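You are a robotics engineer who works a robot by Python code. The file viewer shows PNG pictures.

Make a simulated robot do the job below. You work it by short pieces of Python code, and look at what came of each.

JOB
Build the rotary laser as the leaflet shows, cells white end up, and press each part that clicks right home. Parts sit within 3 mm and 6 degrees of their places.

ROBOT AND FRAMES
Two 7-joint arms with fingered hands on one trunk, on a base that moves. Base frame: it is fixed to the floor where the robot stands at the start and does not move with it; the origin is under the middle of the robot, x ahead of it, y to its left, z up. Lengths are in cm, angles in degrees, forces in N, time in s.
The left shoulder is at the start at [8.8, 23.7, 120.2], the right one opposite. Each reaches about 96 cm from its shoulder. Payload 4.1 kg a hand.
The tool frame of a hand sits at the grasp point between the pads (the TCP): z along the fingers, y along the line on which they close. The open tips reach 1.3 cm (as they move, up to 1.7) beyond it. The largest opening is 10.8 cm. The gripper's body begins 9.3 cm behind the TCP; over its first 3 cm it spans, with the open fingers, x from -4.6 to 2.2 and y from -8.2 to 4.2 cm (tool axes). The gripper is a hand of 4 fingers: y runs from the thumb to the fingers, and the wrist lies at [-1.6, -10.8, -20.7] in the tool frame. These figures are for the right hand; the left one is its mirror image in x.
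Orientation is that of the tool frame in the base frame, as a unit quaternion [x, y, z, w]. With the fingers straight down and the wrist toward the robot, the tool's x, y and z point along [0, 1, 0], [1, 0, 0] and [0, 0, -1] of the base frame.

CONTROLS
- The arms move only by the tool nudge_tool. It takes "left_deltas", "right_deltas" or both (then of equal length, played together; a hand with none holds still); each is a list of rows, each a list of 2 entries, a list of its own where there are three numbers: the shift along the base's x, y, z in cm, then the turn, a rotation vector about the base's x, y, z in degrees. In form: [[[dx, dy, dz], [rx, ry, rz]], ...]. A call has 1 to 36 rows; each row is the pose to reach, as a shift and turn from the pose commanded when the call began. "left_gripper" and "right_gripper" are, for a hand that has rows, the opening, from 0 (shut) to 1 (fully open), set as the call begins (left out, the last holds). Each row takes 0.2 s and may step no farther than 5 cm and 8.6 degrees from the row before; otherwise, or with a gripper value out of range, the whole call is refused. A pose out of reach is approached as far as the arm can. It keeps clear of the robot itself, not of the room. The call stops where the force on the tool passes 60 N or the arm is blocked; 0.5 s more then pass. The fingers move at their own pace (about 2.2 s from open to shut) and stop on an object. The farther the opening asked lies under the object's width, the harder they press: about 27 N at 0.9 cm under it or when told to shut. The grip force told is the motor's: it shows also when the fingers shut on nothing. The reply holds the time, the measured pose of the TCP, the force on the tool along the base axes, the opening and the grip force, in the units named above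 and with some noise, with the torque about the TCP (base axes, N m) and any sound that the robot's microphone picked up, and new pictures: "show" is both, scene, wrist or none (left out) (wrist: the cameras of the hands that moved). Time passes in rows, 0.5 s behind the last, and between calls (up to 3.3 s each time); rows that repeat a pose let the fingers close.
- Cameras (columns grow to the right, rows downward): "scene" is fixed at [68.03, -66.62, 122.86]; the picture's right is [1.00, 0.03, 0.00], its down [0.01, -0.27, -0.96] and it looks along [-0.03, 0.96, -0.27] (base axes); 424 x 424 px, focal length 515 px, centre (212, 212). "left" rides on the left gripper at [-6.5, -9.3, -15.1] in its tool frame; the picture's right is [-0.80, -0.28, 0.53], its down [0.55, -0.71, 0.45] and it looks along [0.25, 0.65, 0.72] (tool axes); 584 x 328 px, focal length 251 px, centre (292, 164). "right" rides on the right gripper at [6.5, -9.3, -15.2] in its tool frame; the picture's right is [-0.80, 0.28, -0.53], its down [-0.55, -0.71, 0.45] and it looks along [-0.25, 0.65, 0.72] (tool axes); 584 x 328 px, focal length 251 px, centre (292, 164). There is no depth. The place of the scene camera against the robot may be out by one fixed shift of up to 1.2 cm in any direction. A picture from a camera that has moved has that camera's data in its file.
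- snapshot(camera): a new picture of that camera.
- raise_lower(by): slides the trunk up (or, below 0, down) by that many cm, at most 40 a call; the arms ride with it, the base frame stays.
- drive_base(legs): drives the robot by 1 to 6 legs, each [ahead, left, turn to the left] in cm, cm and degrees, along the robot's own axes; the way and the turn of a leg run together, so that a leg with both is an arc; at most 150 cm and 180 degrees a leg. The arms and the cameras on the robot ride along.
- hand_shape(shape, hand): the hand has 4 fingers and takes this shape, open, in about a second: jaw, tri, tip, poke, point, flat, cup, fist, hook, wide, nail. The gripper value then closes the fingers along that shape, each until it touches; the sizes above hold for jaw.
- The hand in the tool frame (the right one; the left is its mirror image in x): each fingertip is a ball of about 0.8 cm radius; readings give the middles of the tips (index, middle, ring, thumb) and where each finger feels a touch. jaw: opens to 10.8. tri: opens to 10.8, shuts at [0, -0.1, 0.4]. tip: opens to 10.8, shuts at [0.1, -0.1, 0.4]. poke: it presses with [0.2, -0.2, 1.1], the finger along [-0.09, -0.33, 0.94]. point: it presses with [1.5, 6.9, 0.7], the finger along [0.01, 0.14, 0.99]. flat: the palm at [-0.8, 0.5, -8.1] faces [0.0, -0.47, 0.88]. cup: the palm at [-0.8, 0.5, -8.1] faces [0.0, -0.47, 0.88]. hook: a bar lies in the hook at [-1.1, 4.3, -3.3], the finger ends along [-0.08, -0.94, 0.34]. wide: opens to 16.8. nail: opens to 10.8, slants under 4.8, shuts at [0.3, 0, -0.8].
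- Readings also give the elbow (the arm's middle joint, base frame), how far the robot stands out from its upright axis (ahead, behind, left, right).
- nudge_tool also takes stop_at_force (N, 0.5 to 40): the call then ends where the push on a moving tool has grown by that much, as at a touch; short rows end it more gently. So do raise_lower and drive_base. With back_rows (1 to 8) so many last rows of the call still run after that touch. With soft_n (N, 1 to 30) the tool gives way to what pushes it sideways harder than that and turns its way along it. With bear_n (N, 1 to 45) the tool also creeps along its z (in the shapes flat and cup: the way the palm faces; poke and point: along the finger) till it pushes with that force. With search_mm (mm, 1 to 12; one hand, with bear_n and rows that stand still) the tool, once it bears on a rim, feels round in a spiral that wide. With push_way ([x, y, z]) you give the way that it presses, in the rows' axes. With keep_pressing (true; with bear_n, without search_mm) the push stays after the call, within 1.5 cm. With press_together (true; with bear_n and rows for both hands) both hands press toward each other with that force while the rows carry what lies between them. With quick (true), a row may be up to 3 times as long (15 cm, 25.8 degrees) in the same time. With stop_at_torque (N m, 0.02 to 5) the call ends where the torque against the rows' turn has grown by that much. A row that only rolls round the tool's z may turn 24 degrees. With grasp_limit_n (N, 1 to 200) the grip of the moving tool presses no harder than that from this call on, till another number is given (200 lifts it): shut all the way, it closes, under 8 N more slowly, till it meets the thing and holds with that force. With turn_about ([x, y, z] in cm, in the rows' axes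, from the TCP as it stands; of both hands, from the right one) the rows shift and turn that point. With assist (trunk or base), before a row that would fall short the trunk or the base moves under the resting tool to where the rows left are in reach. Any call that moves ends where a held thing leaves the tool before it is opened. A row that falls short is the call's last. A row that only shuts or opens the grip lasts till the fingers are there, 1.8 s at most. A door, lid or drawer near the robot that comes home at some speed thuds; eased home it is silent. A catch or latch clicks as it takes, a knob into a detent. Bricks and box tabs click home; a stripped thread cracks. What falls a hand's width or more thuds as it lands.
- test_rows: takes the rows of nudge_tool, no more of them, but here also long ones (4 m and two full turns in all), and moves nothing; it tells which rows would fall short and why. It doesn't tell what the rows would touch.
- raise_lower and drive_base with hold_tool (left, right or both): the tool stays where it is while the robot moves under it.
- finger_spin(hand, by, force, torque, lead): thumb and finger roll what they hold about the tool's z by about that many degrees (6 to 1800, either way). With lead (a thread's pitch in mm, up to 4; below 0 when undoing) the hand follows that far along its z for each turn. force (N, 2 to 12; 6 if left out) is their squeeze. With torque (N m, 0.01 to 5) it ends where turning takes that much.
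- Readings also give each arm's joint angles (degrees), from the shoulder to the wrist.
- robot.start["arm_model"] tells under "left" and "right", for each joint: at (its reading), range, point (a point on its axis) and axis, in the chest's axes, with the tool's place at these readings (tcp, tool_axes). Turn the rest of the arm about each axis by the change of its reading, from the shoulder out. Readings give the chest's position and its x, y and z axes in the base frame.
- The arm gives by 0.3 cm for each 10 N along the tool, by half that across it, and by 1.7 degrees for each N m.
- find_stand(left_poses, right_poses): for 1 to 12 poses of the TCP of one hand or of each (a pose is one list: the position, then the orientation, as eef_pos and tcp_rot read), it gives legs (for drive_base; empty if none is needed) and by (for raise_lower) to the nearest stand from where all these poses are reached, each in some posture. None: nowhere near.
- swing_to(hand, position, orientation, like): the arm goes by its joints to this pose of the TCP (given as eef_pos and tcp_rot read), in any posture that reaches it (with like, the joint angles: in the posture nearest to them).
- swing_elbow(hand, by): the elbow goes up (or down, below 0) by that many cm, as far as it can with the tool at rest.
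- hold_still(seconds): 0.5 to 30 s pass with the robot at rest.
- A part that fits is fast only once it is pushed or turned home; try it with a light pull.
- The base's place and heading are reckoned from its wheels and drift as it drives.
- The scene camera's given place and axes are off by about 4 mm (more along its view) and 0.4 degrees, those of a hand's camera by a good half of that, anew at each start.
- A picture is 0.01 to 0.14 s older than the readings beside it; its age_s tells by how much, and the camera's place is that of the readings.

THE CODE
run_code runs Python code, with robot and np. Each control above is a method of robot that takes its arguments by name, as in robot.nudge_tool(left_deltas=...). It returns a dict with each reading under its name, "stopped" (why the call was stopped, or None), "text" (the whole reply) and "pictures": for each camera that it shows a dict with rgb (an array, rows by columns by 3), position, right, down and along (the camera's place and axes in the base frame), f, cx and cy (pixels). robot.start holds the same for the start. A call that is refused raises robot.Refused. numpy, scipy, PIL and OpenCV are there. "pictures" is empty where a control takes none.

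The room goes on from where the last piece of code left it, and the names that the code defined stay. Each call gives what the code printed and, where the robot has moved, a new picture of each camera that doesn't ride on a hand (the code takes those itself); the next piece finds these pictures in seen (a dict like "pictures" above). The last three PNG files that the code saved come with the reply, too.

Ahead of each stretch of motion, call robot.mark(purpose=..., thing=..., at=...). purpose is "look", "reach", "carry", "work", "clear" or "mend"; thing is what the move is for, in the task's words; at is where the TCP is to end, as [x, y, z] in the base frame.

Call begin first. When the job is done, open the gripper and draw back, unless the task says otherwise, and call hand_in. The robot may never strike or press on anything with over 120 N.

Request:
begin()

```text
The code runs in /workdir/runs/start0.
t: 0.0
left_eef_pos: [61.89, 26.59, 110.84]
left_tcp_rot: [0.707, 0.707, -0.001, -0.001]
left_force: [-0.1, -0.6, -0.4]
left_torque: [0.0, 0.02, 0.01]
left_finger_gap: 10.75
left_grip_force: 0.1
left_shape: jaw
left_fingertips: [[-0.91, 6.08, 0.39], [0.98, 6.18, 0.37], [2.8, 6.2, 0.0], [0.71, -6.09, 0.16]]
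left_joint angles: [53.9, 60.2, -28.0, 126.0, 58.6, -100.7, 59.7]
left_elbow: [33.66, 51.82, 113.47]
right_eef_pos: [49.75, -17.97, 114.09]
right_tcp_rot: [0.707, 0.707, 0.0, 0.0]
right_force: [-0.1, -0.2, 0.8]
right_torque: [0.02, 0.01, 0.01]
right_finger_gap: 10.77
right_grip_force: 0.2
right_shape: jaw
right_fingertips: [[0.92, 6.08, 0.41], [-0.99, 6.2, 0.48], [-2.88, 6.28, 0.1], [-0.75, -6.07, 0.19]]
right_joint angles: [75.7, 66.5, -37.3, 125.5, -105.1, 101.8, -111.1]
right_elbow: [35.25, -51.32, 125.1]
trunk travel left (down, up): [-70.0, 24.0]
robot x, y, heading: [0.04, 0.09, -0.1]
stands out: [70.1, 28.9, 60.0, 58.9]
chest position: [0.53, -0.07, 119.28]
chest axes: [[1.0, 0.0, -0.0039], [0.0, 1.0, -0.0002], [0.0039, 0.0002, 1.0]]
at 0 s; pictures: scene
```

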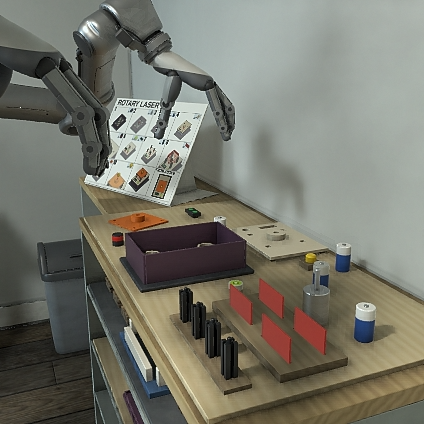

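```python
from PIL import Image
import pprint
print(robot.start.keys())
def save(p,name,s=2):
    im=Image.fromarray(np.asarray(p['rgb']).astype('uint8'))
    im=im.resize((im.width*s,im.height*s),Image.LANCZOS); im.save(name)
P={}
for c in ['scene','left','right']:
    r=robot.snapshot(camera=c)
    p=r['pictures'][c]; P[c]=p
    print(c,{k:v for k,v in p.items() if k!='rgb'})
    save(p,c+'.png',3 if c=='scene' else 2)
pprint.pprint(robot.start['arm_model'])
```

```text
dict_keys(['stopped', 'text', 't', 'left_eef_pos', 'left_tcp_rot', 'left_force', 'left_torque', 'left_finger_gap', 'left_grip_force', 'left_shape', 'left_fingertips', 'left_joint angles', 'left_elbow', 'right_eef_pos', 'right_tcp_rot', 'right_force', 'right_torque', 'right_finger_gap', 'right_grip_force', 'right_shape', 'right_fingertips', 'right_joint angles', 'right_elbow', 'trunk travel left (down, up)', 'robot x, y, heading', 'stands out', 'chest position', 'chest axes', 'pictures', 'arm_model'])
scene {'position': array([ 68.03, -66.62, 122.86]), 'right': array([0.9994, 0.0336, 0.    ]), 'down': array([ 0.0092, -0.2745, -0.9615]), 'along': array([-0.0323,  0.961 , -0.2747]), 'f': 514.8, 'cx': 212.0, 'cy': 212.0, 'age_s': 0.032}
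left {'position': array([ 52.75,  20.26, 126.11]), 'right': array([-0.2833, -0.7975, -0.5327]), 'down': array([-0.7052,  0.5497, -0.4478]), 'along': array([ 0.65  ,  0.2488, -0.7181]), 'f': 250.8, 'cx': 292.0, 'cy': 164.0, 'age_s': 0.036}
right {'position': array([ 40.52, -11.59, 129.08]), 'right': array([ 0.284 , -0.7972,  0.5326]), 'down': array([-0.7062, -0.5497, -0.4463]), 'along': array([ 0.6487, -0.2493, -0.7191]), 'f': 250.8, 'cx': 292.0, 'cy': 164.0, 'age_s': 0.051}
{'left': {'at': [53.92, 60.22, -27.95, 126.02, 58.56, -100.72, 59.72],
          'axis': [[0.0012, -0.9553, -0.2957],
                   [0.5858, -0.239, 0.7744],
                   [-0.5916, -0.7792, 0.2071],
                   [0.2147, -0.3999, -0.8911],
                   [-0.2807, 0.8486, -0.4484],
                   [-0.6861, -0.5041, -0.5245],
                   [-0.6072, -0.0002, 0.7946]],
          'point': [[6.53, 16.54, 0.06],
                    [8.28, 23.64, 0.92],
                    [15.08, 32.59, -1.46],
                    [33.39, 51.95, -5.73],
                    [39.3, 44.08, -0.78],
                    [50.08, 28.31, 12.71],
                    [53.41, 28.32, 8.34]],
          'range': [[-66.0, 170.0],
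                    [-23.0, 147.0],
                    [-147.0, 147.0],
                    [2.0, 144.0],
                    [-164.0, 164.0],
                    [-115.0, 115.0],
                    [-172.0, 172.0]],
          'slides': [False, False, False, False, False, False, False],
          'tcp': [61.04, 26.7, -7.91],
          'tool_axes': [[0.0, 1.0, 0.0003],
                        [1.0, 0.0, 0.0067],
                        [0.0067, 0.0003, -1.0]]},
 'right': {'at': [75.67, 66.54, -37.33, 125.5, -105.07, 101.79, -111.05],
           'axis': [[-0.0012, -0.9554, 0.2953],
                    [-0.2438, -0.2862, -0.9266],
                    [0.6309, -0.7725, 0.0725],
                    [-0.4378, -0.2772, 0.8553],
                    [0.1551, 0.9137, 0.3755],
                    [-0.7414, 0.3589, -0.5671],
                    [0.6075, -0.0002, -0.7944]],
           'point': [[6.53, -16.59, 0.05],
                     [8.63, -23.46, 1.62],
                     [15.88, -32.34, 2.46],
                     [34.81, -51.24, 6.02],
                     [39.24, -42.52, 11.11],
                     [37.89, -19.67, 15.85],
                     [41.23, -19.67, 11.48]],
           'range': [[-66.0, 170.0],
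                     [-23.0, 147.0],
                     [-147.0, 147.0],
                     [2.0, 144.0],
                     [-164.0, 164.0],
                     [-115.0, 115.0],
                     [-172.0, 172.0]],
           'slides': [False, False, False, False, False, False, False],
           'tcp': [48.86, -18.06, -4.77],
           'tool_axes': [[-0.0002, 1.0, -0.0004],
                         [1.0, 0.0002, 0.0071],
                         [0.0071, -0.0004, -1.0]]}}
at 0 s; pictures: scene.png, left.png, right.png
```

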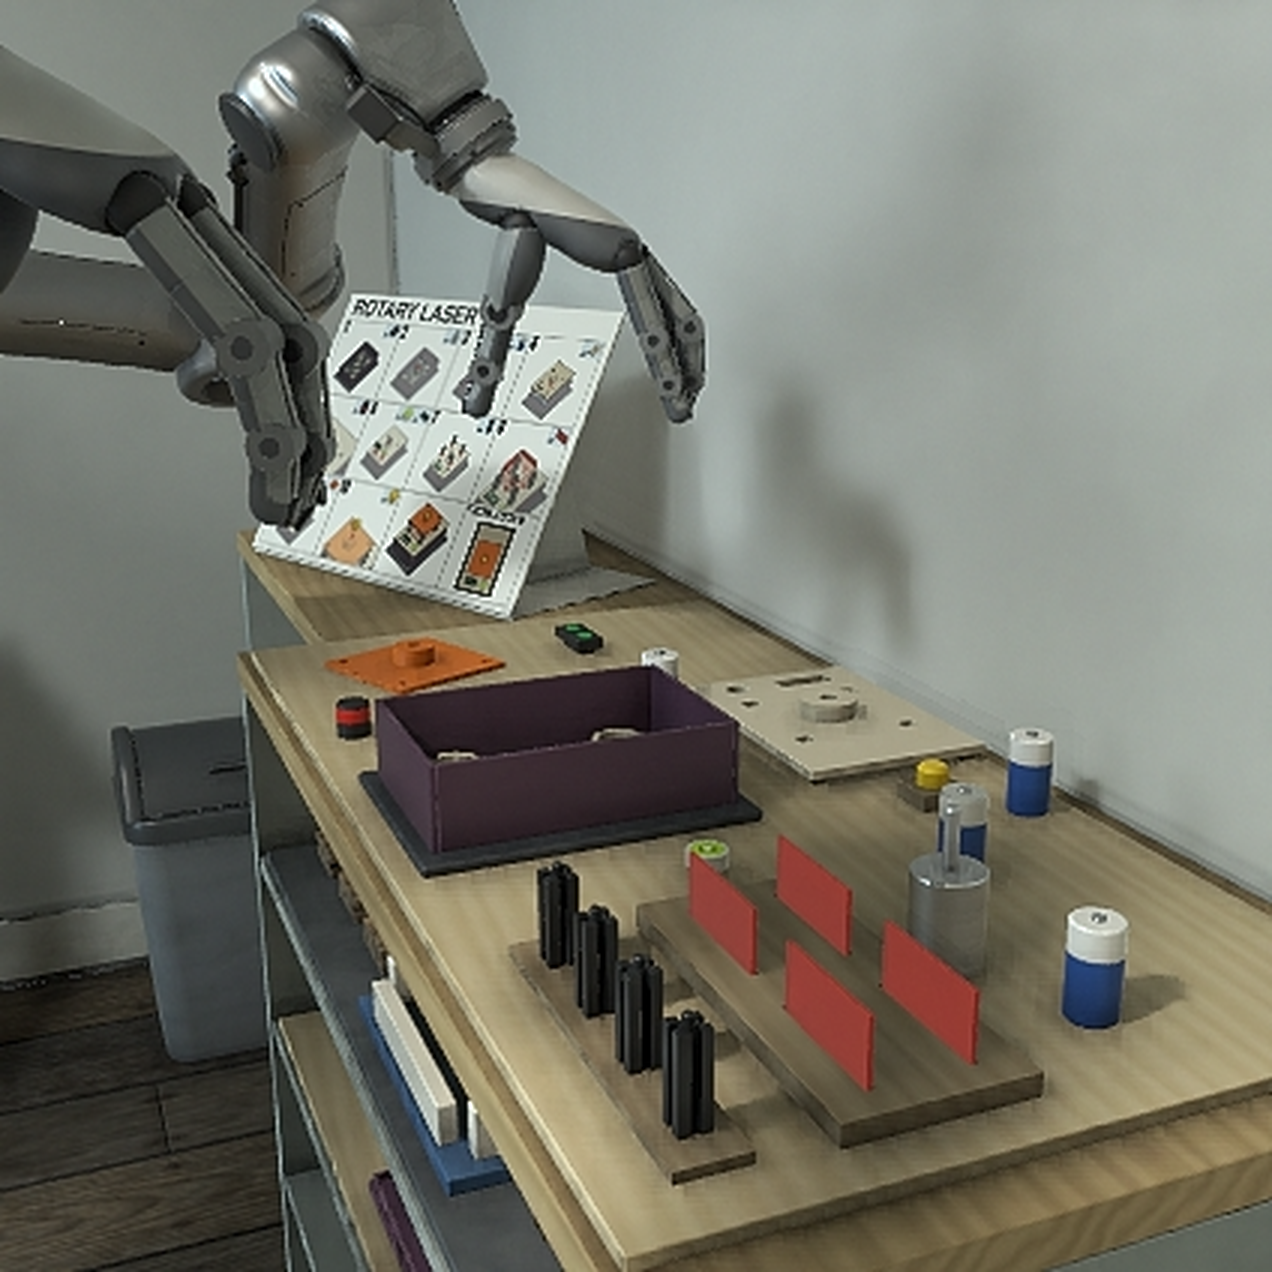

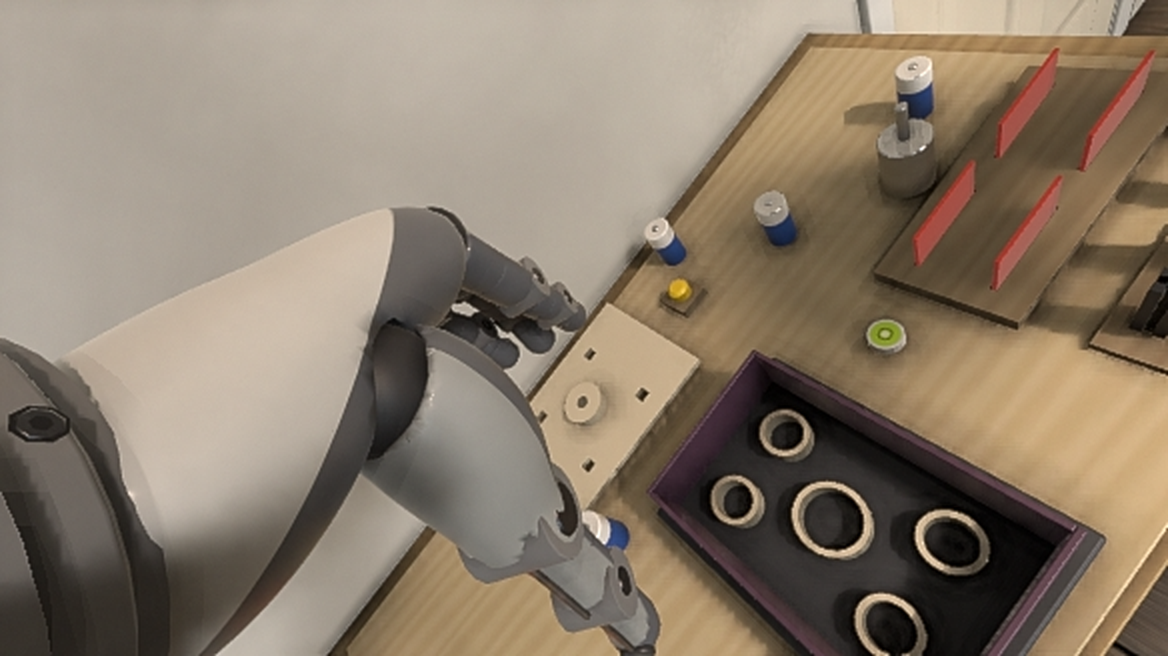

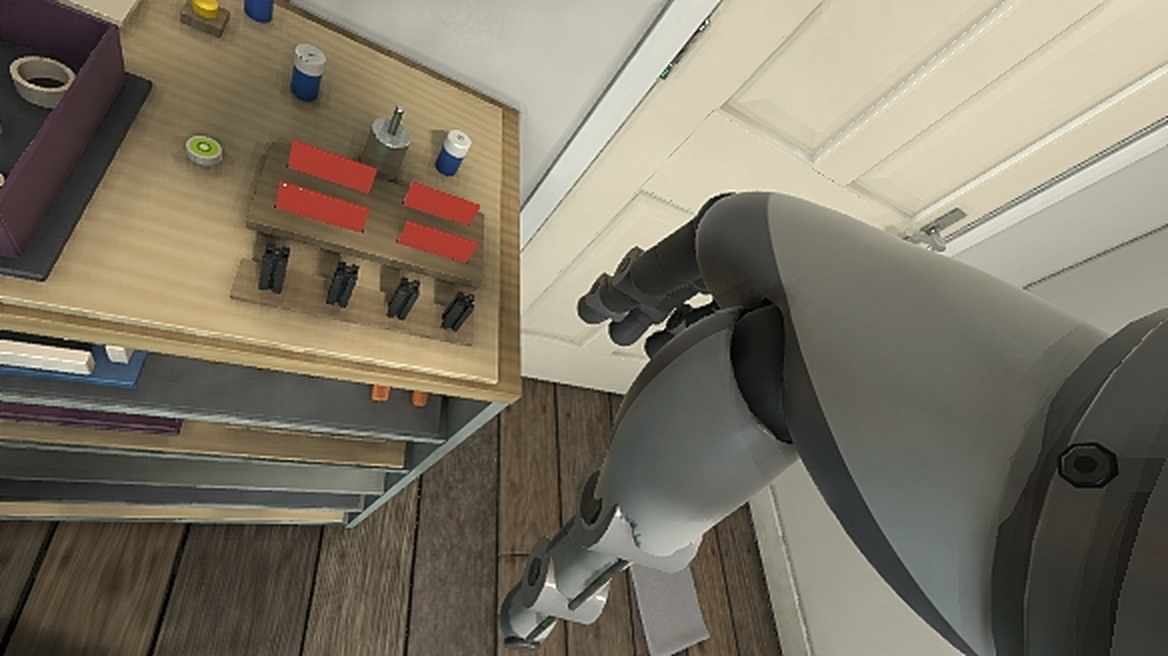

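```python
import cv2
from scipy.spatial.transform import Rotation as R
def avg(cam,n=8):
    ps=[robot.snapshot(camera=cam)['pictures'][cam] for _ in range(n)]
    p=dict(ps[-1]); p['rgb']=np.mean([q['rgb'].astype(float) for q in ps],0)
    for k in ['position','right','down','along']:
        p[k]=np.mean([q[k] for q in ps],0)
    return p
def crop(p,box,name,s=6,grid=0,gamma=1.0):
    x0,y0,x1,y1=box
    a=np.asarray(p['rgb']).astype(np.float32)[y0:y1,x0:x1]
    a=255*(np.clip(a,0,255)/255)**gamma
    a=cv2.resize(a,None,fx=s,fy=s,interpolation=cv2.INTER_CUBIC)
    a=np.clip(a,0,255).astype('uint8').copy()
    if grid:
        for x in range((x0//grid+1)*grid,x1,grid):
            X=int((x-x0)*s); cv2.line(a,(X,0),(X,8),(255,255,0),1); cv2.putText(a,str(x),(X-10,20),0,0.4,(255,255,0),1)
        for y in range((y0//grid+1)*grid,y1,grid):
            Y=int((y-y0)*s); cv2.line(a,(0,Y),(8,Y),(255,255,0),1); cv2.putText(a,str(y),(10,Y+4),0,0.4,(255,255,0),1)
    Image.fromarray(a).save(name); return a
S0=avg('scene',12); L0=avg('left',8); R0=avg('right',8)
crop(S0,(78,90,218,215),'a.png',9)
crop(S0,(100,195,390,400),'b.png',5,grid=20)
print(robot.snapshot(camera='scene')['t'])
```

```text
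Traceback (most recent call last):
  File "code2", line 25, in <module>
    print(robot.snapshot(camera='scene')['t'])
          ~~~~~~~~~~~~~~~~~~~~~~~~~~~~~~^^^^^
KeyError: 't'
at 0 s; pictures: a.png, b.png
```

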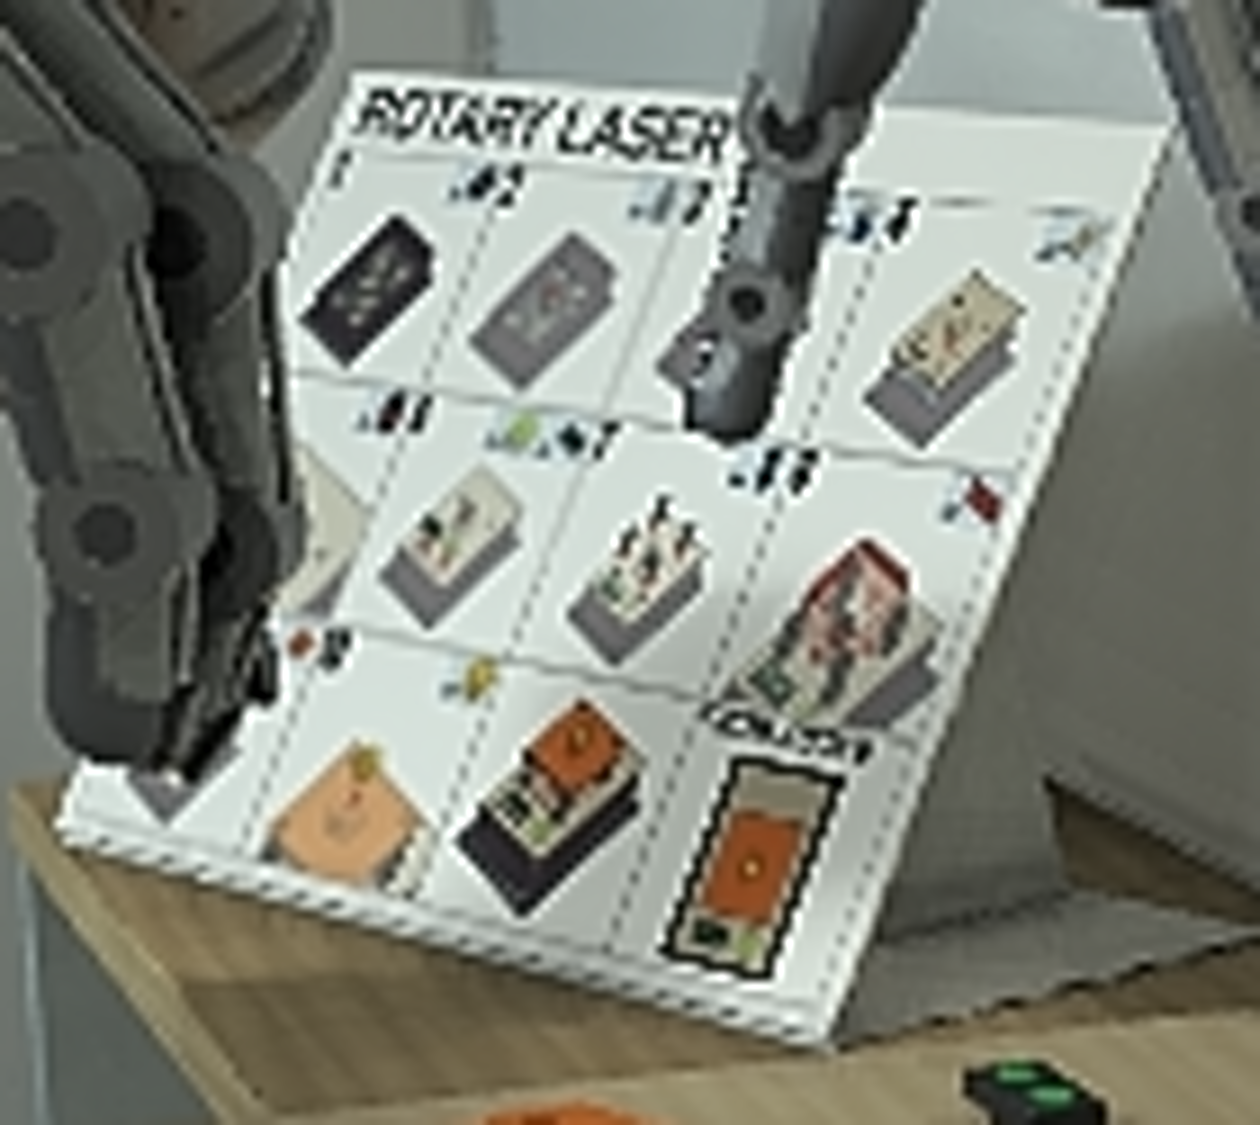

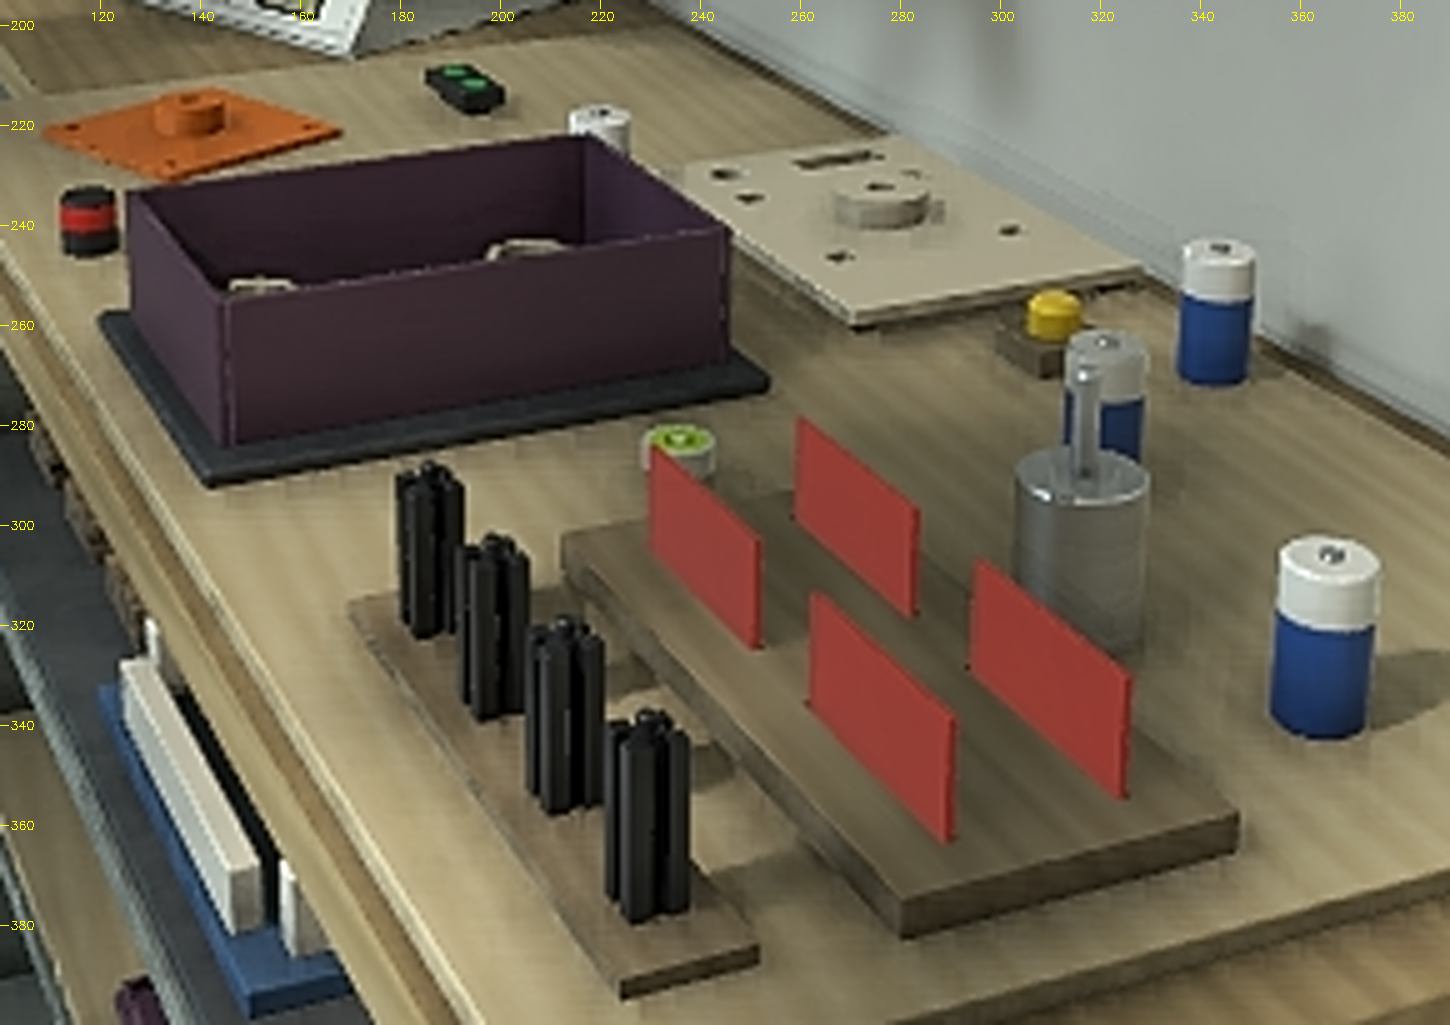

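```python
crop(L0,(260,0,584,190),'a.png',5,grid=20)
crop(L0,(260,140,584,328),'b.png',5,grid=20)
crop(R0,(0,0,280,210),'c.png',5,grid=20)
```

```text
at 0 s; pictures: a.png, b.png, c.png
```

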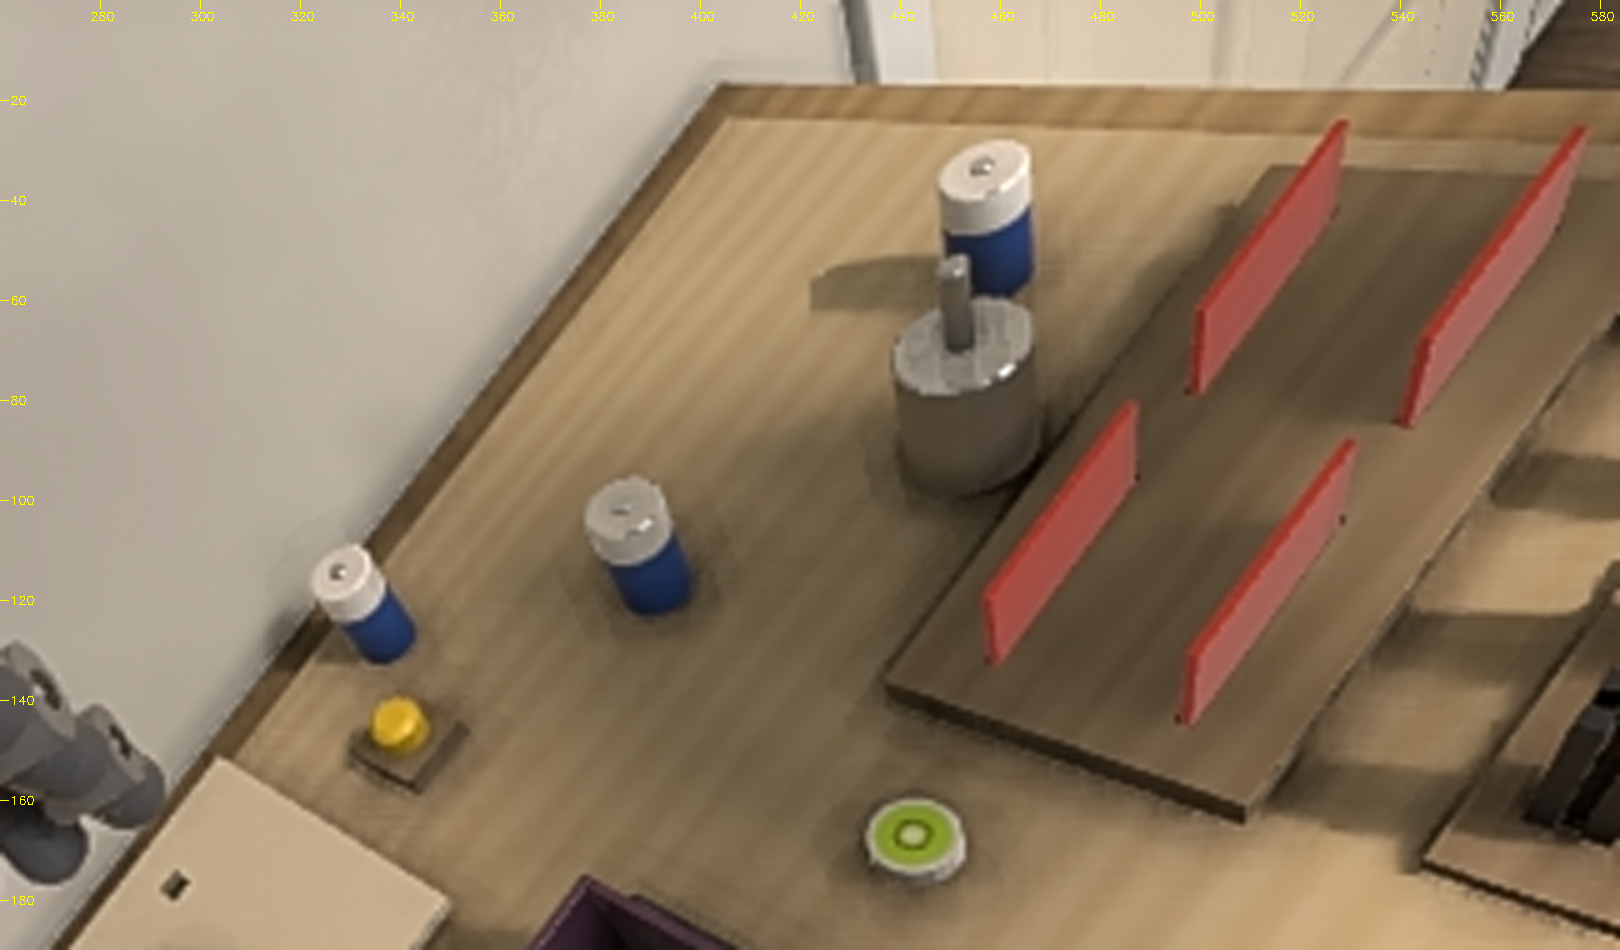

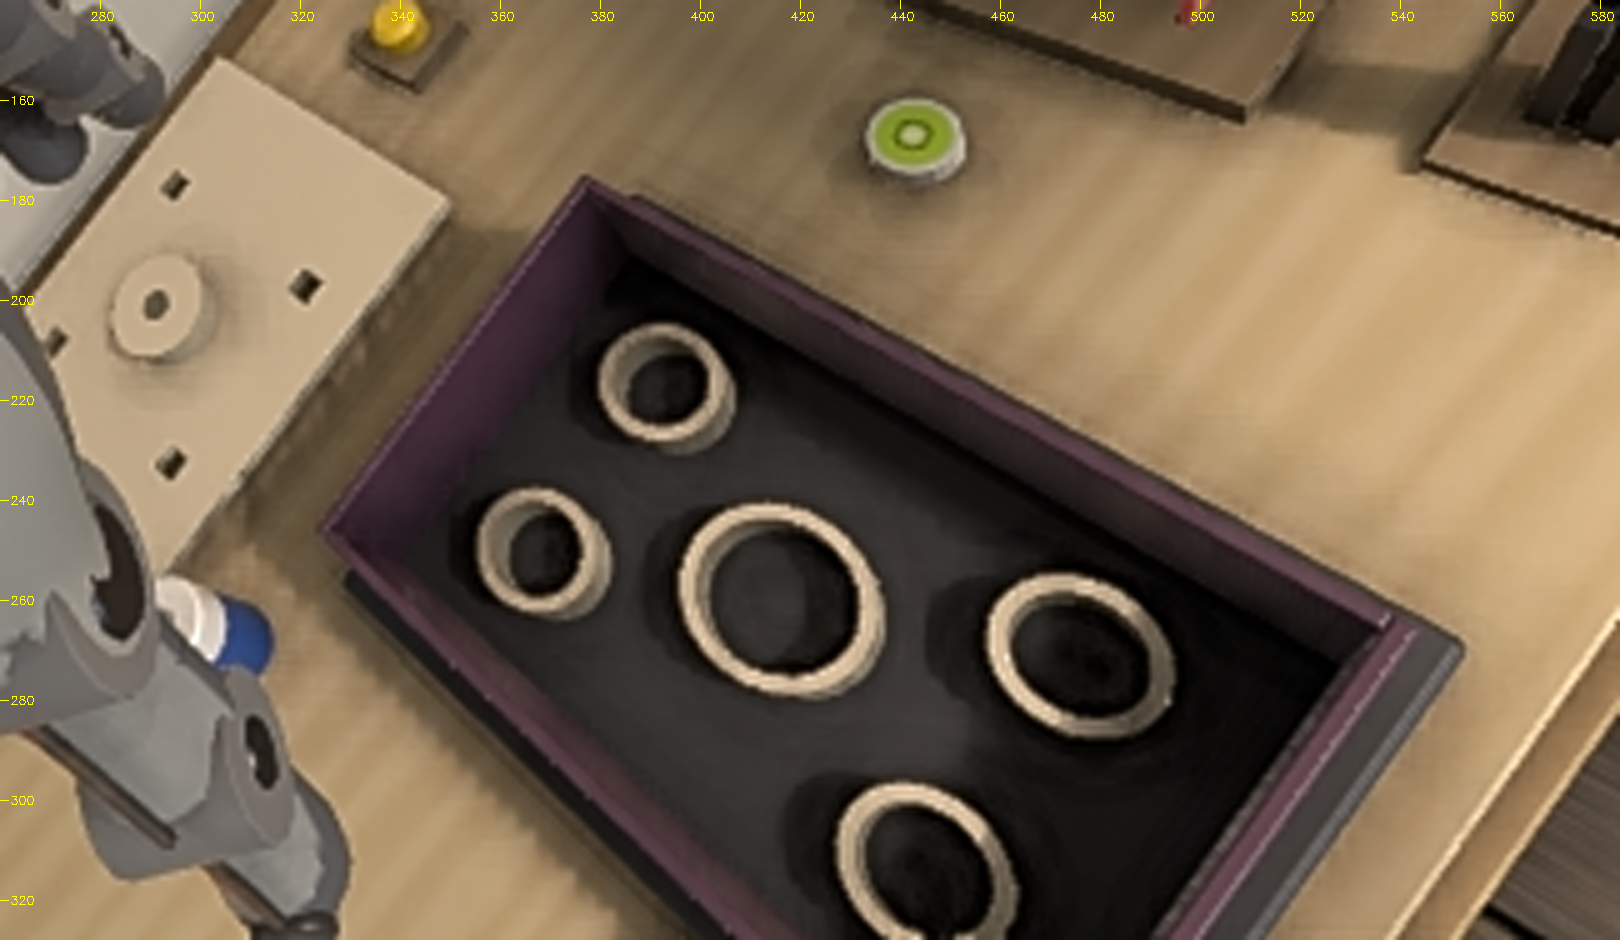

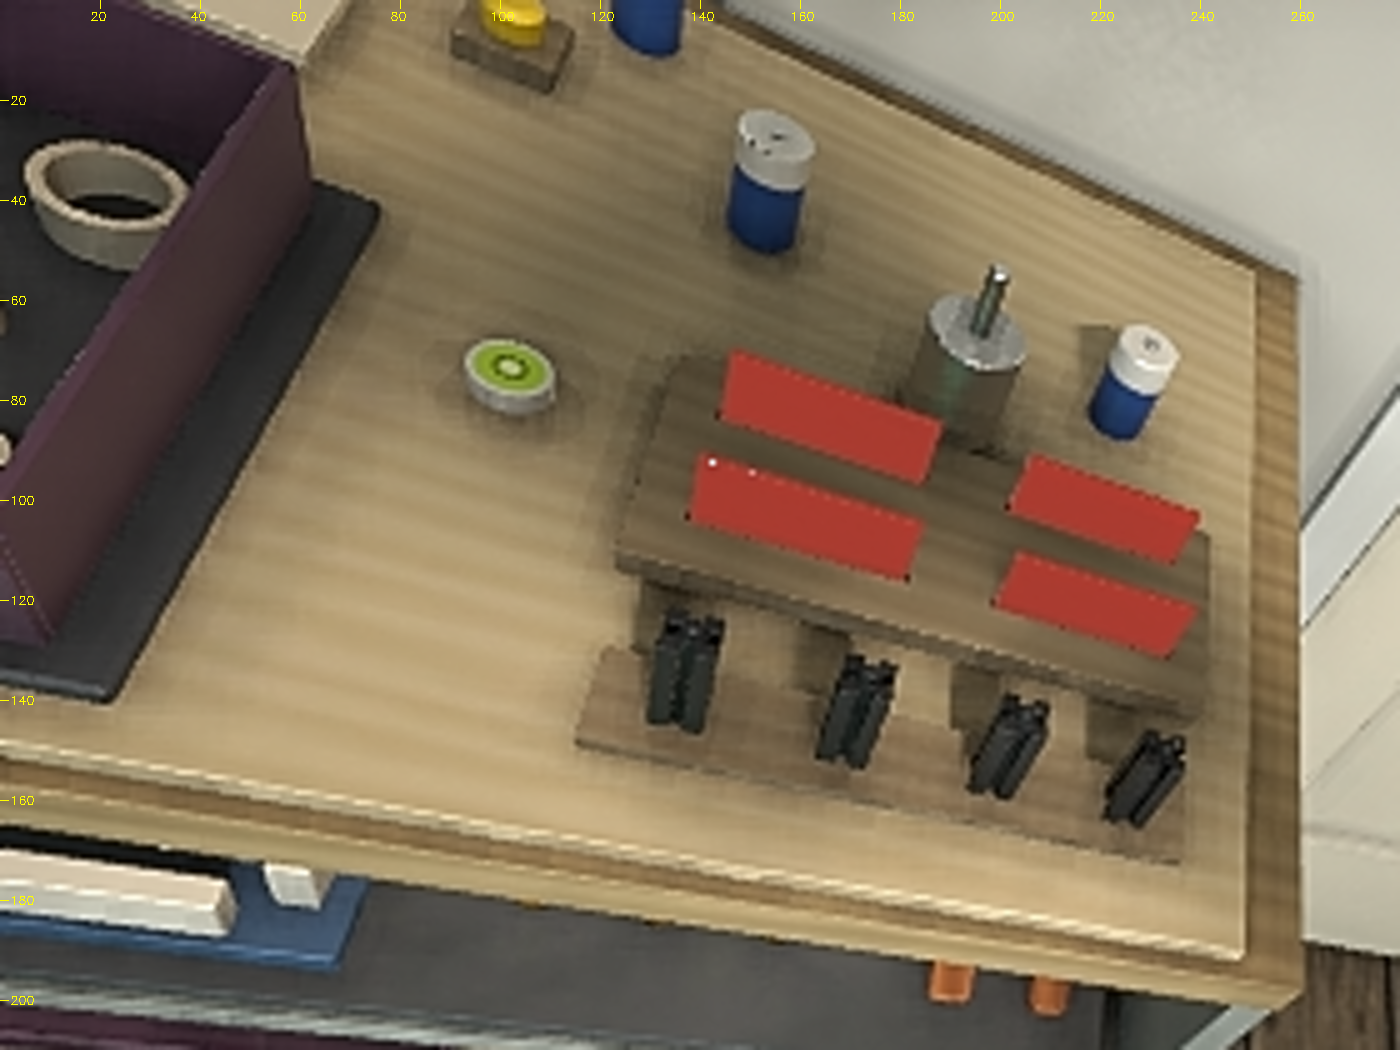

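```python
np.set_printoptions(precision=2,suppress=True,linewidth=150)
def ray(p,u,v):
    d=p['along']+p['right']*(u-p['cx'])/p['f']+p['down']*(v-p['cy'])/p['f']
    return np.array(p['position'],float),d/np.linalg.norm(d)
def proj(p,X):
    X=np.asarray(X,float); d=X-p['position']
    z=d@p['along']
    return np.stack([p['cx']+p['f']*(d@p['right'])/z,p['cy']+p['f']*(d@p['down'])/z],-1)
def onz(p,u,v,z):
    o,d=ray(p,u,v); return o+d*(z-o[2])/d[2]
def tri(obs):
    A=np.zeros((3,3));b=np.zeros(3)
    for p,u,v in obs:
        o,d=ray(p,u,v);M=np.eye(3)-np.outer(d,d);A+=M;b+=M@o
    X=np.linalg.solve(A,b)
    return X,[np.round(proj(p,X)-[u,v],1) for p,u,v in obs]
s=lambda X,Y:(S0,100+X/5,195+Y/5)
la=lambda X,Y:(L0,260+X/5,Y/5)
lb=lambda X,Y:(L0,260+X/5,140+Y/5)
rc=lambda X,Y:(R0,X/5,Y/5)
pts={
'cellA top':[s(1331,553),la(982,167),rc(1150,343)],
'cellB top':[s(1107,341),la(622,511),rc(776,136)],
'cellC top':[s(1220,247),la(338,572)],
'shaft top':[s(1087,370),la(953,262),rc(998,270)],
'level':[s(680,437),la(913,834),rc(511,368)],
'box far right top':[s(730,229),lb(586,176),rc(290,62)],
'box near right top':[s(224,295),lb(1418,630)],
'box far left top':[s(590,134),lb(320,530)],
'mat far right':[s(768,378),rc(380,207)],
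'mat near right':[s(208,480),lb(1465,648),rc(110,697)],
'deck c1':[s(853,313),lb(451,203)],
'deck c2':[s(1143,268),lb(218,57)],
'deck hole':[s(880,186),lb(156,303)],
'cap':[s(1054,298),la(397,718)],
'w1a':[s(653,445),la(1193,660),rc(700,455)],
'w1b':[s(760,540),la(1350,440),rc(923,522)],
'w2a':[s(801,417),la(990,598),rc(733,350)],
'w2b':[s(918,510),la(1132,402),rc(942,424)],
'w3a':[s(815,592),la(1424,345),rc(1017,553)],
'w3b':[s(953,717),la(1582,126),rc(1197,607)],
'w4a':[s(979,560),la(1201,315),rc(1030,456)],
'w4b':[s(1130,678),la(1344,121),rc(1200,515)],
'p1':[s(430,466),rc(690,615)],
'p2':[s(494,538),rc(873,660)],
'p3':[s(566,621),rc(1028,700)],
'p4':[s(650,715),rc(1167,735)],
'board corner':[(S0,626/3,1262/3),rc(1243,955)],
'rack c':[s(562,535),la(1247,805),rc(617,553)],
'prack c':[s(349,602),la(1423,860),rc(577,741)],
}
T={}
for k,o in pts.items():
    X,e=tri(o);T[k]=X;print(k,X,e)
```

```text
cellA top [86.8  -2.87 91.81] [array([ 1.3, -0.4]), array([ 1.2, -0.1]), array([-0.7, -0.2])]
cellB top [83.39 12.36 91.72] [array([1. , 0.3]), array([ 1.3, -0.3]), array([-1.3, -1. ])]
cellC top [88.9  21.55 91.92] [array([ 0.5, -0.5]), array([0.4, 0.5])]
shaft top [80.94  2.05 95.03] [array([ 1.6, -0.5]), array([1.8, 0.7]), array([-0.5, -0.5])]
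level [69.63 11.99 88.35] [array([ 1.7, -0. ]), array([2. , 0.4]), array([-1.3, -0.6])]
box far right top [71.44 20.2  92.86] [array([ 1.6, -0.4]), array([1.6, 0.5]), array([-1.5, -0.4])]
box near right top [54.43 12.65 92.91] [array([ 0.9, -0. ]), array([1.8, 1.4])]
box far left top [66.16 31.85 92.81] [array([ 1.2, -0.6]), array([1.2, 1.5])]
mat far right [72.63 18.7  87.8 ] [array([ 0.4, -0.4]), array([-0.1,  0.6])]
mat near right [54.18 10.77 87.12] [array([2., 0.]), array([2.7, 0.5]), array([-2.1,  0.5])]
deck c1 [76.11 24.61 88.02] [array([ 0.5, -0.3]), array([0.4, 0.5])]
deck c2 [87.97 29.93 88.1 ] [array([ 0.7, -0.6]), array([0.6, 0.7])]
deck hole [78.11 35.69 89.52] [array([ 0.9, -0.7]), array([0.8, 1. ])]
cap [83.27 22.75 89.42] [array([ 0.5, -0.4]), array([0.4, 0.4])]
w1a [68.69  4.91 91.2 ] [array([ 1.8, -0.1]), array([ 2.2, -0.1]), array([-1.4, -0.1])]
w1b [71.63 -1.47 91.26] [array([ 1.9, -0.4]), array([2.2, 0. ]), array([-0.9,  0. ])]
w2a [73.22  6.91 91.34] [array([ 1.6, -0.3]), array([ 1.7, -0.1]), array([-1.2, -0.1])]
w2b [76.16  0.55 91.28] [array([ 1.7, -0.3]), array([1.9, 0.2]), array([-0.8, -0.2])]
w3a [72.95 -4.47 91.2 ] [array([ 1.8, -0.1]), array([ 2.3, -0.5]), array([-1.1, -0. ])]
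w3b [ 75.87 -10.93  91.3 ] [array([ 2. , -0.6]), array([ 2.2, -0. ]), array([-0.7,  0.1])]
w4a [77.49 -2.46 91.23] [array([ 1.5, -0.3]), array([ 1.7, -0.2]), array([-0.9, -0.2])]
w4b [80.4  -8.88 91.27] [array([ 1.5, -0.4]), array([1.6, 0. ]), array([-0.5, -0.2])]
p1 [62.31  0.64 92.55] [array([ 1.7, -1.4]), array([-0.5,  2. ])]
p2 [64.41 -3.97 92.59] [array([ 1.9, -1.6]), array([-0.5,  1.9])]
p3 [66.46 -8.39 92.5 ] [array([ 1.9, -1.7]), array([-0.5,  1.8])]
p4 [ 68.55 -12.84  92.44] [array([ 2. , -1.7]), array([-0.4,  1.6])]
board corner [ 66.24 -20.07  86.57] [array([ 1.3, -0.9]), array([-0.2,  0.8])]
rack c [65.96  5.49 87.89] [array([1.9, 0. ]), array([2.7, 0.5]), array([-1.1, -0.4])]
prack c [61.02  2.98 86.67] [array([11.,  1.]), array([24.2, 11.9]), array([-0.6, -6.4])]
at 0 s; pictures: none, as the robot has not moved
```

```python
th=np.radians(24.0)
U=np.array([np.cos(th),np.sin(th),0]);V=np.array([-np.sin(th),np.cos(th),0]);Z=np.array([0,0,1.])
B=np.stack([U,V,Z],1)
toT=lambda X:np.asarray(X)@B
toB=lambda X:np.asarray(X)@B.T
for k,X in T.items(): print(k,toT(X))
a=lambda X,Y:(78+X/9,90+Y/9)
for nm,(X,Y) in dict(BL=(57,835),BR=(828,1048)).items():
    q=onz(S0,*a(X,Y),85.8);print(nm,q,toT(q))
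for nm,(X,Y,z) in dict(roofhub=(190,100,89.3),roofL=(42,132,88),roofF=(168,178,88),roofR=(342,131,88),roofB=(213,90,88),key=(464,78,88.3),cellD=(600,113,91.8),head=(88,193,89.5)).items():
    q=onz(*s(X,Y),z);print(nm,q,toT(q))
# leaflet by PnP with unknown size
BL=onz(S0,*a(57,835),85.8);BR=onz(S0,*a(828,1048),85.8)
e=(BR-BL)/np.linalg.norm(BR-BL);print(np.linalg.norm(BR-BL))
for nm,base,(X,Y) in [('TL',BL,(352,70)),('TR',BR,(1180,122))]:
    o,d=ray(S0,*a(X,Y));t=((base-o)@e)/(d@e);q=o+t*d;print(nm,q,toT(q),np.linalg.norm(q-base))
def Rdown(yaw):  # yaw: direction of tool y (deg, base frame)
    y=np.array([np.cos(np.radians(yaw)),np.sin(np.radians(yaw)),0]);z=np.array([0,0,-1.]);return R.from_matrix(np.stack([np.cross(y,z),y,z],1))
pose=lambda p,r:list(map(float,p))+list(map(float,r.as_quat()))
print(robot.find_stand(right_poses=[pose(T['cellC top'],Rdown(24)),pose(T['cellA top'],Rdown(24)),pose([60,22,93],Rdown(24)),pose([60,22,99],Rdown(114))]))
print(robot.find_stand(left_poses=[pose(T['deck hole'],Rdown(24)),pose([60,22,93],Rdown(-66))]))
```

```text
cellA top [ 78.12 -37.93  91.81]
cellB top [ 81.21 -22.63  91.72]
cellC top [ 89.98 -16.47  91.92]
shaft top [ 74.78 -31.05  95.03]
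level [ 68.48 -17.36  88.35]
box far right top [ 73.48 -10.6   92.86]
box near right top [ 54.87 -10.58  92.91]
box far left top [73.39  2.19 92.81]
mat far right [ 73.96 -12.46  87.8 ]
mat near right [ 53.87 -12.19  87.12]
deck c1 [79.54 -8.47 88.02]
deck c2 [92.54 -8.44 88.1 ]
deck hole [85.87  0.83 89.52]
cap [ 85.32 -13.09  89.42]
w1a [ 64.75 -23.45  91.2 ]
w1b [ 64.84 -30.48  91.26]
w2a [ 69.7  -23.46  91.34]
w2b [ 69.8  -30.48  91.28]
w3a [ 64.82 -33.76  91.2 ]
w3b [ 64.86 -40.84  91.3 ]
w4a [ 69.79 -33.76  91.23]
w4b [ 69.83 -40.82  91.27]
p1 [ 57.19 -24.76  92.55]
p2 [ 57.23 -29.82  92.59]
p3 [ 57.3 -34.7  92.5]
p4 [ 57.4  -39.61  92.44]
board corner [ 52.35 -45.28  86.57]
rack c [ 62.49 -21.81  87.89]
prack c [ 56.96 -22.09  86.67]
BL [20.78 96.4  85.8 ] [58.19 79.61 85.8 ]
BR [52.06 68.15 85.8 ] [75.27 41.09 85.8 ]
roofhub [46.97 47.67 89.3 ] [62.3  24.44 89.3 ]
roofL [40.21 46.6  88.  ] [55.69 26.22 88.  ]
roofF [47.28 39.95 88.  ] [59.44 17.26 88.  ]
roofR [54.08 47.23 88.  ] [68.62 21.15 88.  ]
roofB [46.98 53.87 88.  ] [64.83 30.11 88.  ]
key [59.19 55.38 88.3 ] [76.6  26.52 88.3 ]
cellD [66.21 37.79 91.8 ] [75.86  7.59 91.8 ]
head [45.24 33.27 89.5 ] [54.86 11.99 89.5 ]
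42.14537649410017
TL [ 30.61 107.29 112.35] [ 71.6   85.56 112.35] 30.337522176473225
TR [ 62.31  79.51 112.51] [ 89.27  47.29 112.51] 30.78359688280954
{'stopped': None, 'text': 'legs: [[15.0, 7.5, 0.0], [0.0, 0.0, 15.0]]\nby: 0.0', 'legs': [[15.0, 7.5, 0.0], [0.0, 0.0, 15.0]], 'by': 0.0, 'pictures': {}}
{'stopped': None, 'text': 'legs: [[7.5, 0.0, 0.0]]\nby: 0.0', 'legs': [[7.5, 0.0, 0.0]], 'by': 0.0, 'pictures': {}}
at 0 s; pictures: scene
```

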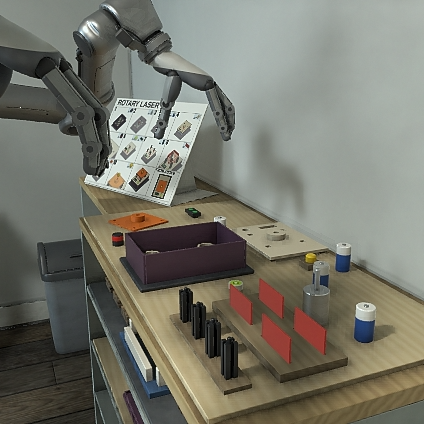

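```python
from scipy.optimize import least_squares
AM=robot.start['arm_model']
def fk(h,q,full=False):
    m=AM[h];Rm=np.eye(3);t=np.zeros(3);pts=[]
    for i in range(7):
        ax=np.array(m['axis'][i]);ax=ax/np.linalg.norm(ax);p=np.array(m['point'][i])
        pts.append(Rm@p+t)
        Ri=R.from_rotvec(ax*np.radians(q[i]-m['at'][i])).as_matrix()
        t=Rm@(p-Ri@p)+t;Rm=Rm@Ri
    X=Rm@np.array(m['tcp'])+t;A=Rm@np.array(m['tool_axes']).T
    return (X,A,np.array(pts)) if full else (X,A)
def ik(h,X,A,q0,w=0.002):
    rg=np.array(AM[h]['range']);q0=np.clip(q0,rg[:,0]+2.1,rg[:,1]-2.1)
    def f(q):
        x,a=fk(h,q)
        return np.r_[x-X,R.from_matrix(a@A.T).as_rotvec()*30,w*(q-q0)]
    r=least_squares(f,q0,bounds=(rg[:,0]+2,rg[:,1]-2),max_nfev=60)
    return r.x,np.linalg.norm(r.fun[:6])
def chk(h,stand,pT,yaw,q0=None,zc=119.3,rot=None):
    X=np.array(pT,float)-[stand[0]+0.5,stand[1],zc]
    A=(Rdown(yaw) if rot is None else rot).as_matrix()
    q=np.array(AM[h]['at'] if q0 is None else q0,float)
    x0,a0=fk(h,q);rv=R.from_matrix(A@a0.T).as_rotvec()
    for t in np.linspace(.25,1,4):
        q,e=ik(h,x0+(X-x0)*t,R.from_rotvec(rv*t).as_matrix()@a0,q)
    return q,e,fk(h,q,True)[2][3]+[stand[0]+.5,stand[1],zc]
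for h in ['right','left']:
    x,a,p=fk(h,AM[h]['at'],True);print(h,[np.linalg.norm(p[i+1]-p[i]).round(1) for i in range(6)])
st=(14,-8)
for h,nm,p,yaws in [('right','box',(64,-4.2,93),(-45,0,45,90,120)),('left','box',(64,-4.2,93),(45,0,-45,-90,-120)),('right','cellC',(90,-16.5,91),(0,45)),('right','cellA',(78,-38,91),(0,45)),('right','p4',(57.4,-39.6,91),(0,45,90)),('right','w',(69.8,-37,91),(0,)),('left','deck',(85.9,.8,89),(0,-45,-90,45)),('left','key',(76.6,26.5,88),(0,-45,-90)),('left','head',(55,12,89),(0,-45,-90))]:
    for y in yaws:
        q,e,el=chk(h,st,p,y);print(h,nm,y,q.round(0),round(e,2),el.round(0))
```

```text
right [np.float64(7.4), np.float64(11.5), np.float64(27.0), np.float64(11.0), np.float64(23.4), np.float64(5.5)]
left [np.float64(7.4), np.float64(11.5), np.float64(27.0), np.float64(11.0), np.float64(23.4), np.float64(5.5)]
right box -45 [  87.   19.  -79.   98. -117.  113.  -43.] 0.0 [ 62. -30. 120.]
right box 0 [  71.   27.  -63.  115. -138.  104.  -91.] 0.0 [ 60. -38. 112.]
right box 45 [  65.   38.  -59.  114. -126.   73. -140.] 0.0 [ 57. -46. 110.]
right box 90 [ 128.   21. -140.  101. -128.  -23. -117.] 0.0 [ 54. -25. 144.]
right box 120 [ 124.   20. -134.   93. -158.  -39. -114.] 0.0 [ 56. -25. 141.]
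left box 45 [  84.   32.  -88.  130.   66. -113.  160.] 0.0 [ 61.  23. 120.]
left box 0 [  51.   32.  -65.  136.   26. -113.   90.] 0.0 [ 53.  29. 101.]
left box -45 [ 44.  40. -52. 136.  41. -84.  43.] 0.0 [ 49.  35. 100.]
left box -90 [ 47.  41. -43. 126.  77. -77. -10.] 0.0 [ 50.  35. 102.]
left box -120 [ 50.  35. -39. 115.  95. -90. -41.] 0.0 [ 53.  31. 102.]
right cellC 0 [  68.   35.  -55.   73. -134.   71. -130.] 0.0 [ 58. -44. 112.]
right cellC 45 [  86.   45.  -95.   73.  -90.   31. -170.] 4.67 [ 59. -46. 123.]
right cellA 0 [  49.   68.  -47.  102. -125.   65. -134.] 0.0 [ 44. -63. 114.]
right cellA 45 [ 101.   70. -129.   99.  -90.    9. -170.] 6.17 [ 48. -58. 133.]
right p4 0 [  34.   91.  -44.  138. -131.   62. -111.] 0.0 [ 31. -69. 122.]
right p4 45 [ 112.   91. -145.  125. -102.    9. -170.] 1.67 [ 36. -65. 135.]
right p4 90 [ 108.   71. -145.  114. -162.  -24. -133.] 8.32 [ 47. -58. 136.]
right w 0 [  45.   75.  -46.  118. -128.   68. -123.] 0.0 [ 40. -66. 115.]
left deck 0 [ 54.  31. -54.  97.  29. -83.  65.] 0.0 [ 54.  28. 102.]
left deck -45 [ 53.  36. -47.  94.  56. -65.  12.] 0.0 [ 54.  31. 104.]
left deck -90 [ 59.  29. -39.  72.  86. -80. -49.] 0.0 [ 57.  26. 106.]
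left deck 45 [  59.   21.  -57.   85.   25. -109.  103.] 0.0 [ 57.  21. 103.]
left key 0 [ 27.  59. -33. 117.  37. -73.  51.] 0.0 [ 38.  47. 103.]
left key -45 [ 28.  61. -26. 107.  74. -64.  -9.] 0.0 [ 38.  47. 105.]
left key -90 [ 39.  53. -22.  88.  96. -90. -62.] 0.0 [ 45.  43. 104.]
left head 0 [   5.  -21.   -9.  142.  -27. -111.  -11.] 2.17 [27.  2. 84.]
left head -45 [   8.   12.   -3.  142.   40. -113.  -10.] 4.14 [30. 24. 83.]
left head -90 [ 20.  62. -26. 140.  86. -73. -25.] 0.0 [ 34.  48. 103.]
at 0 s; pictures: none, as the robot has not moved
```

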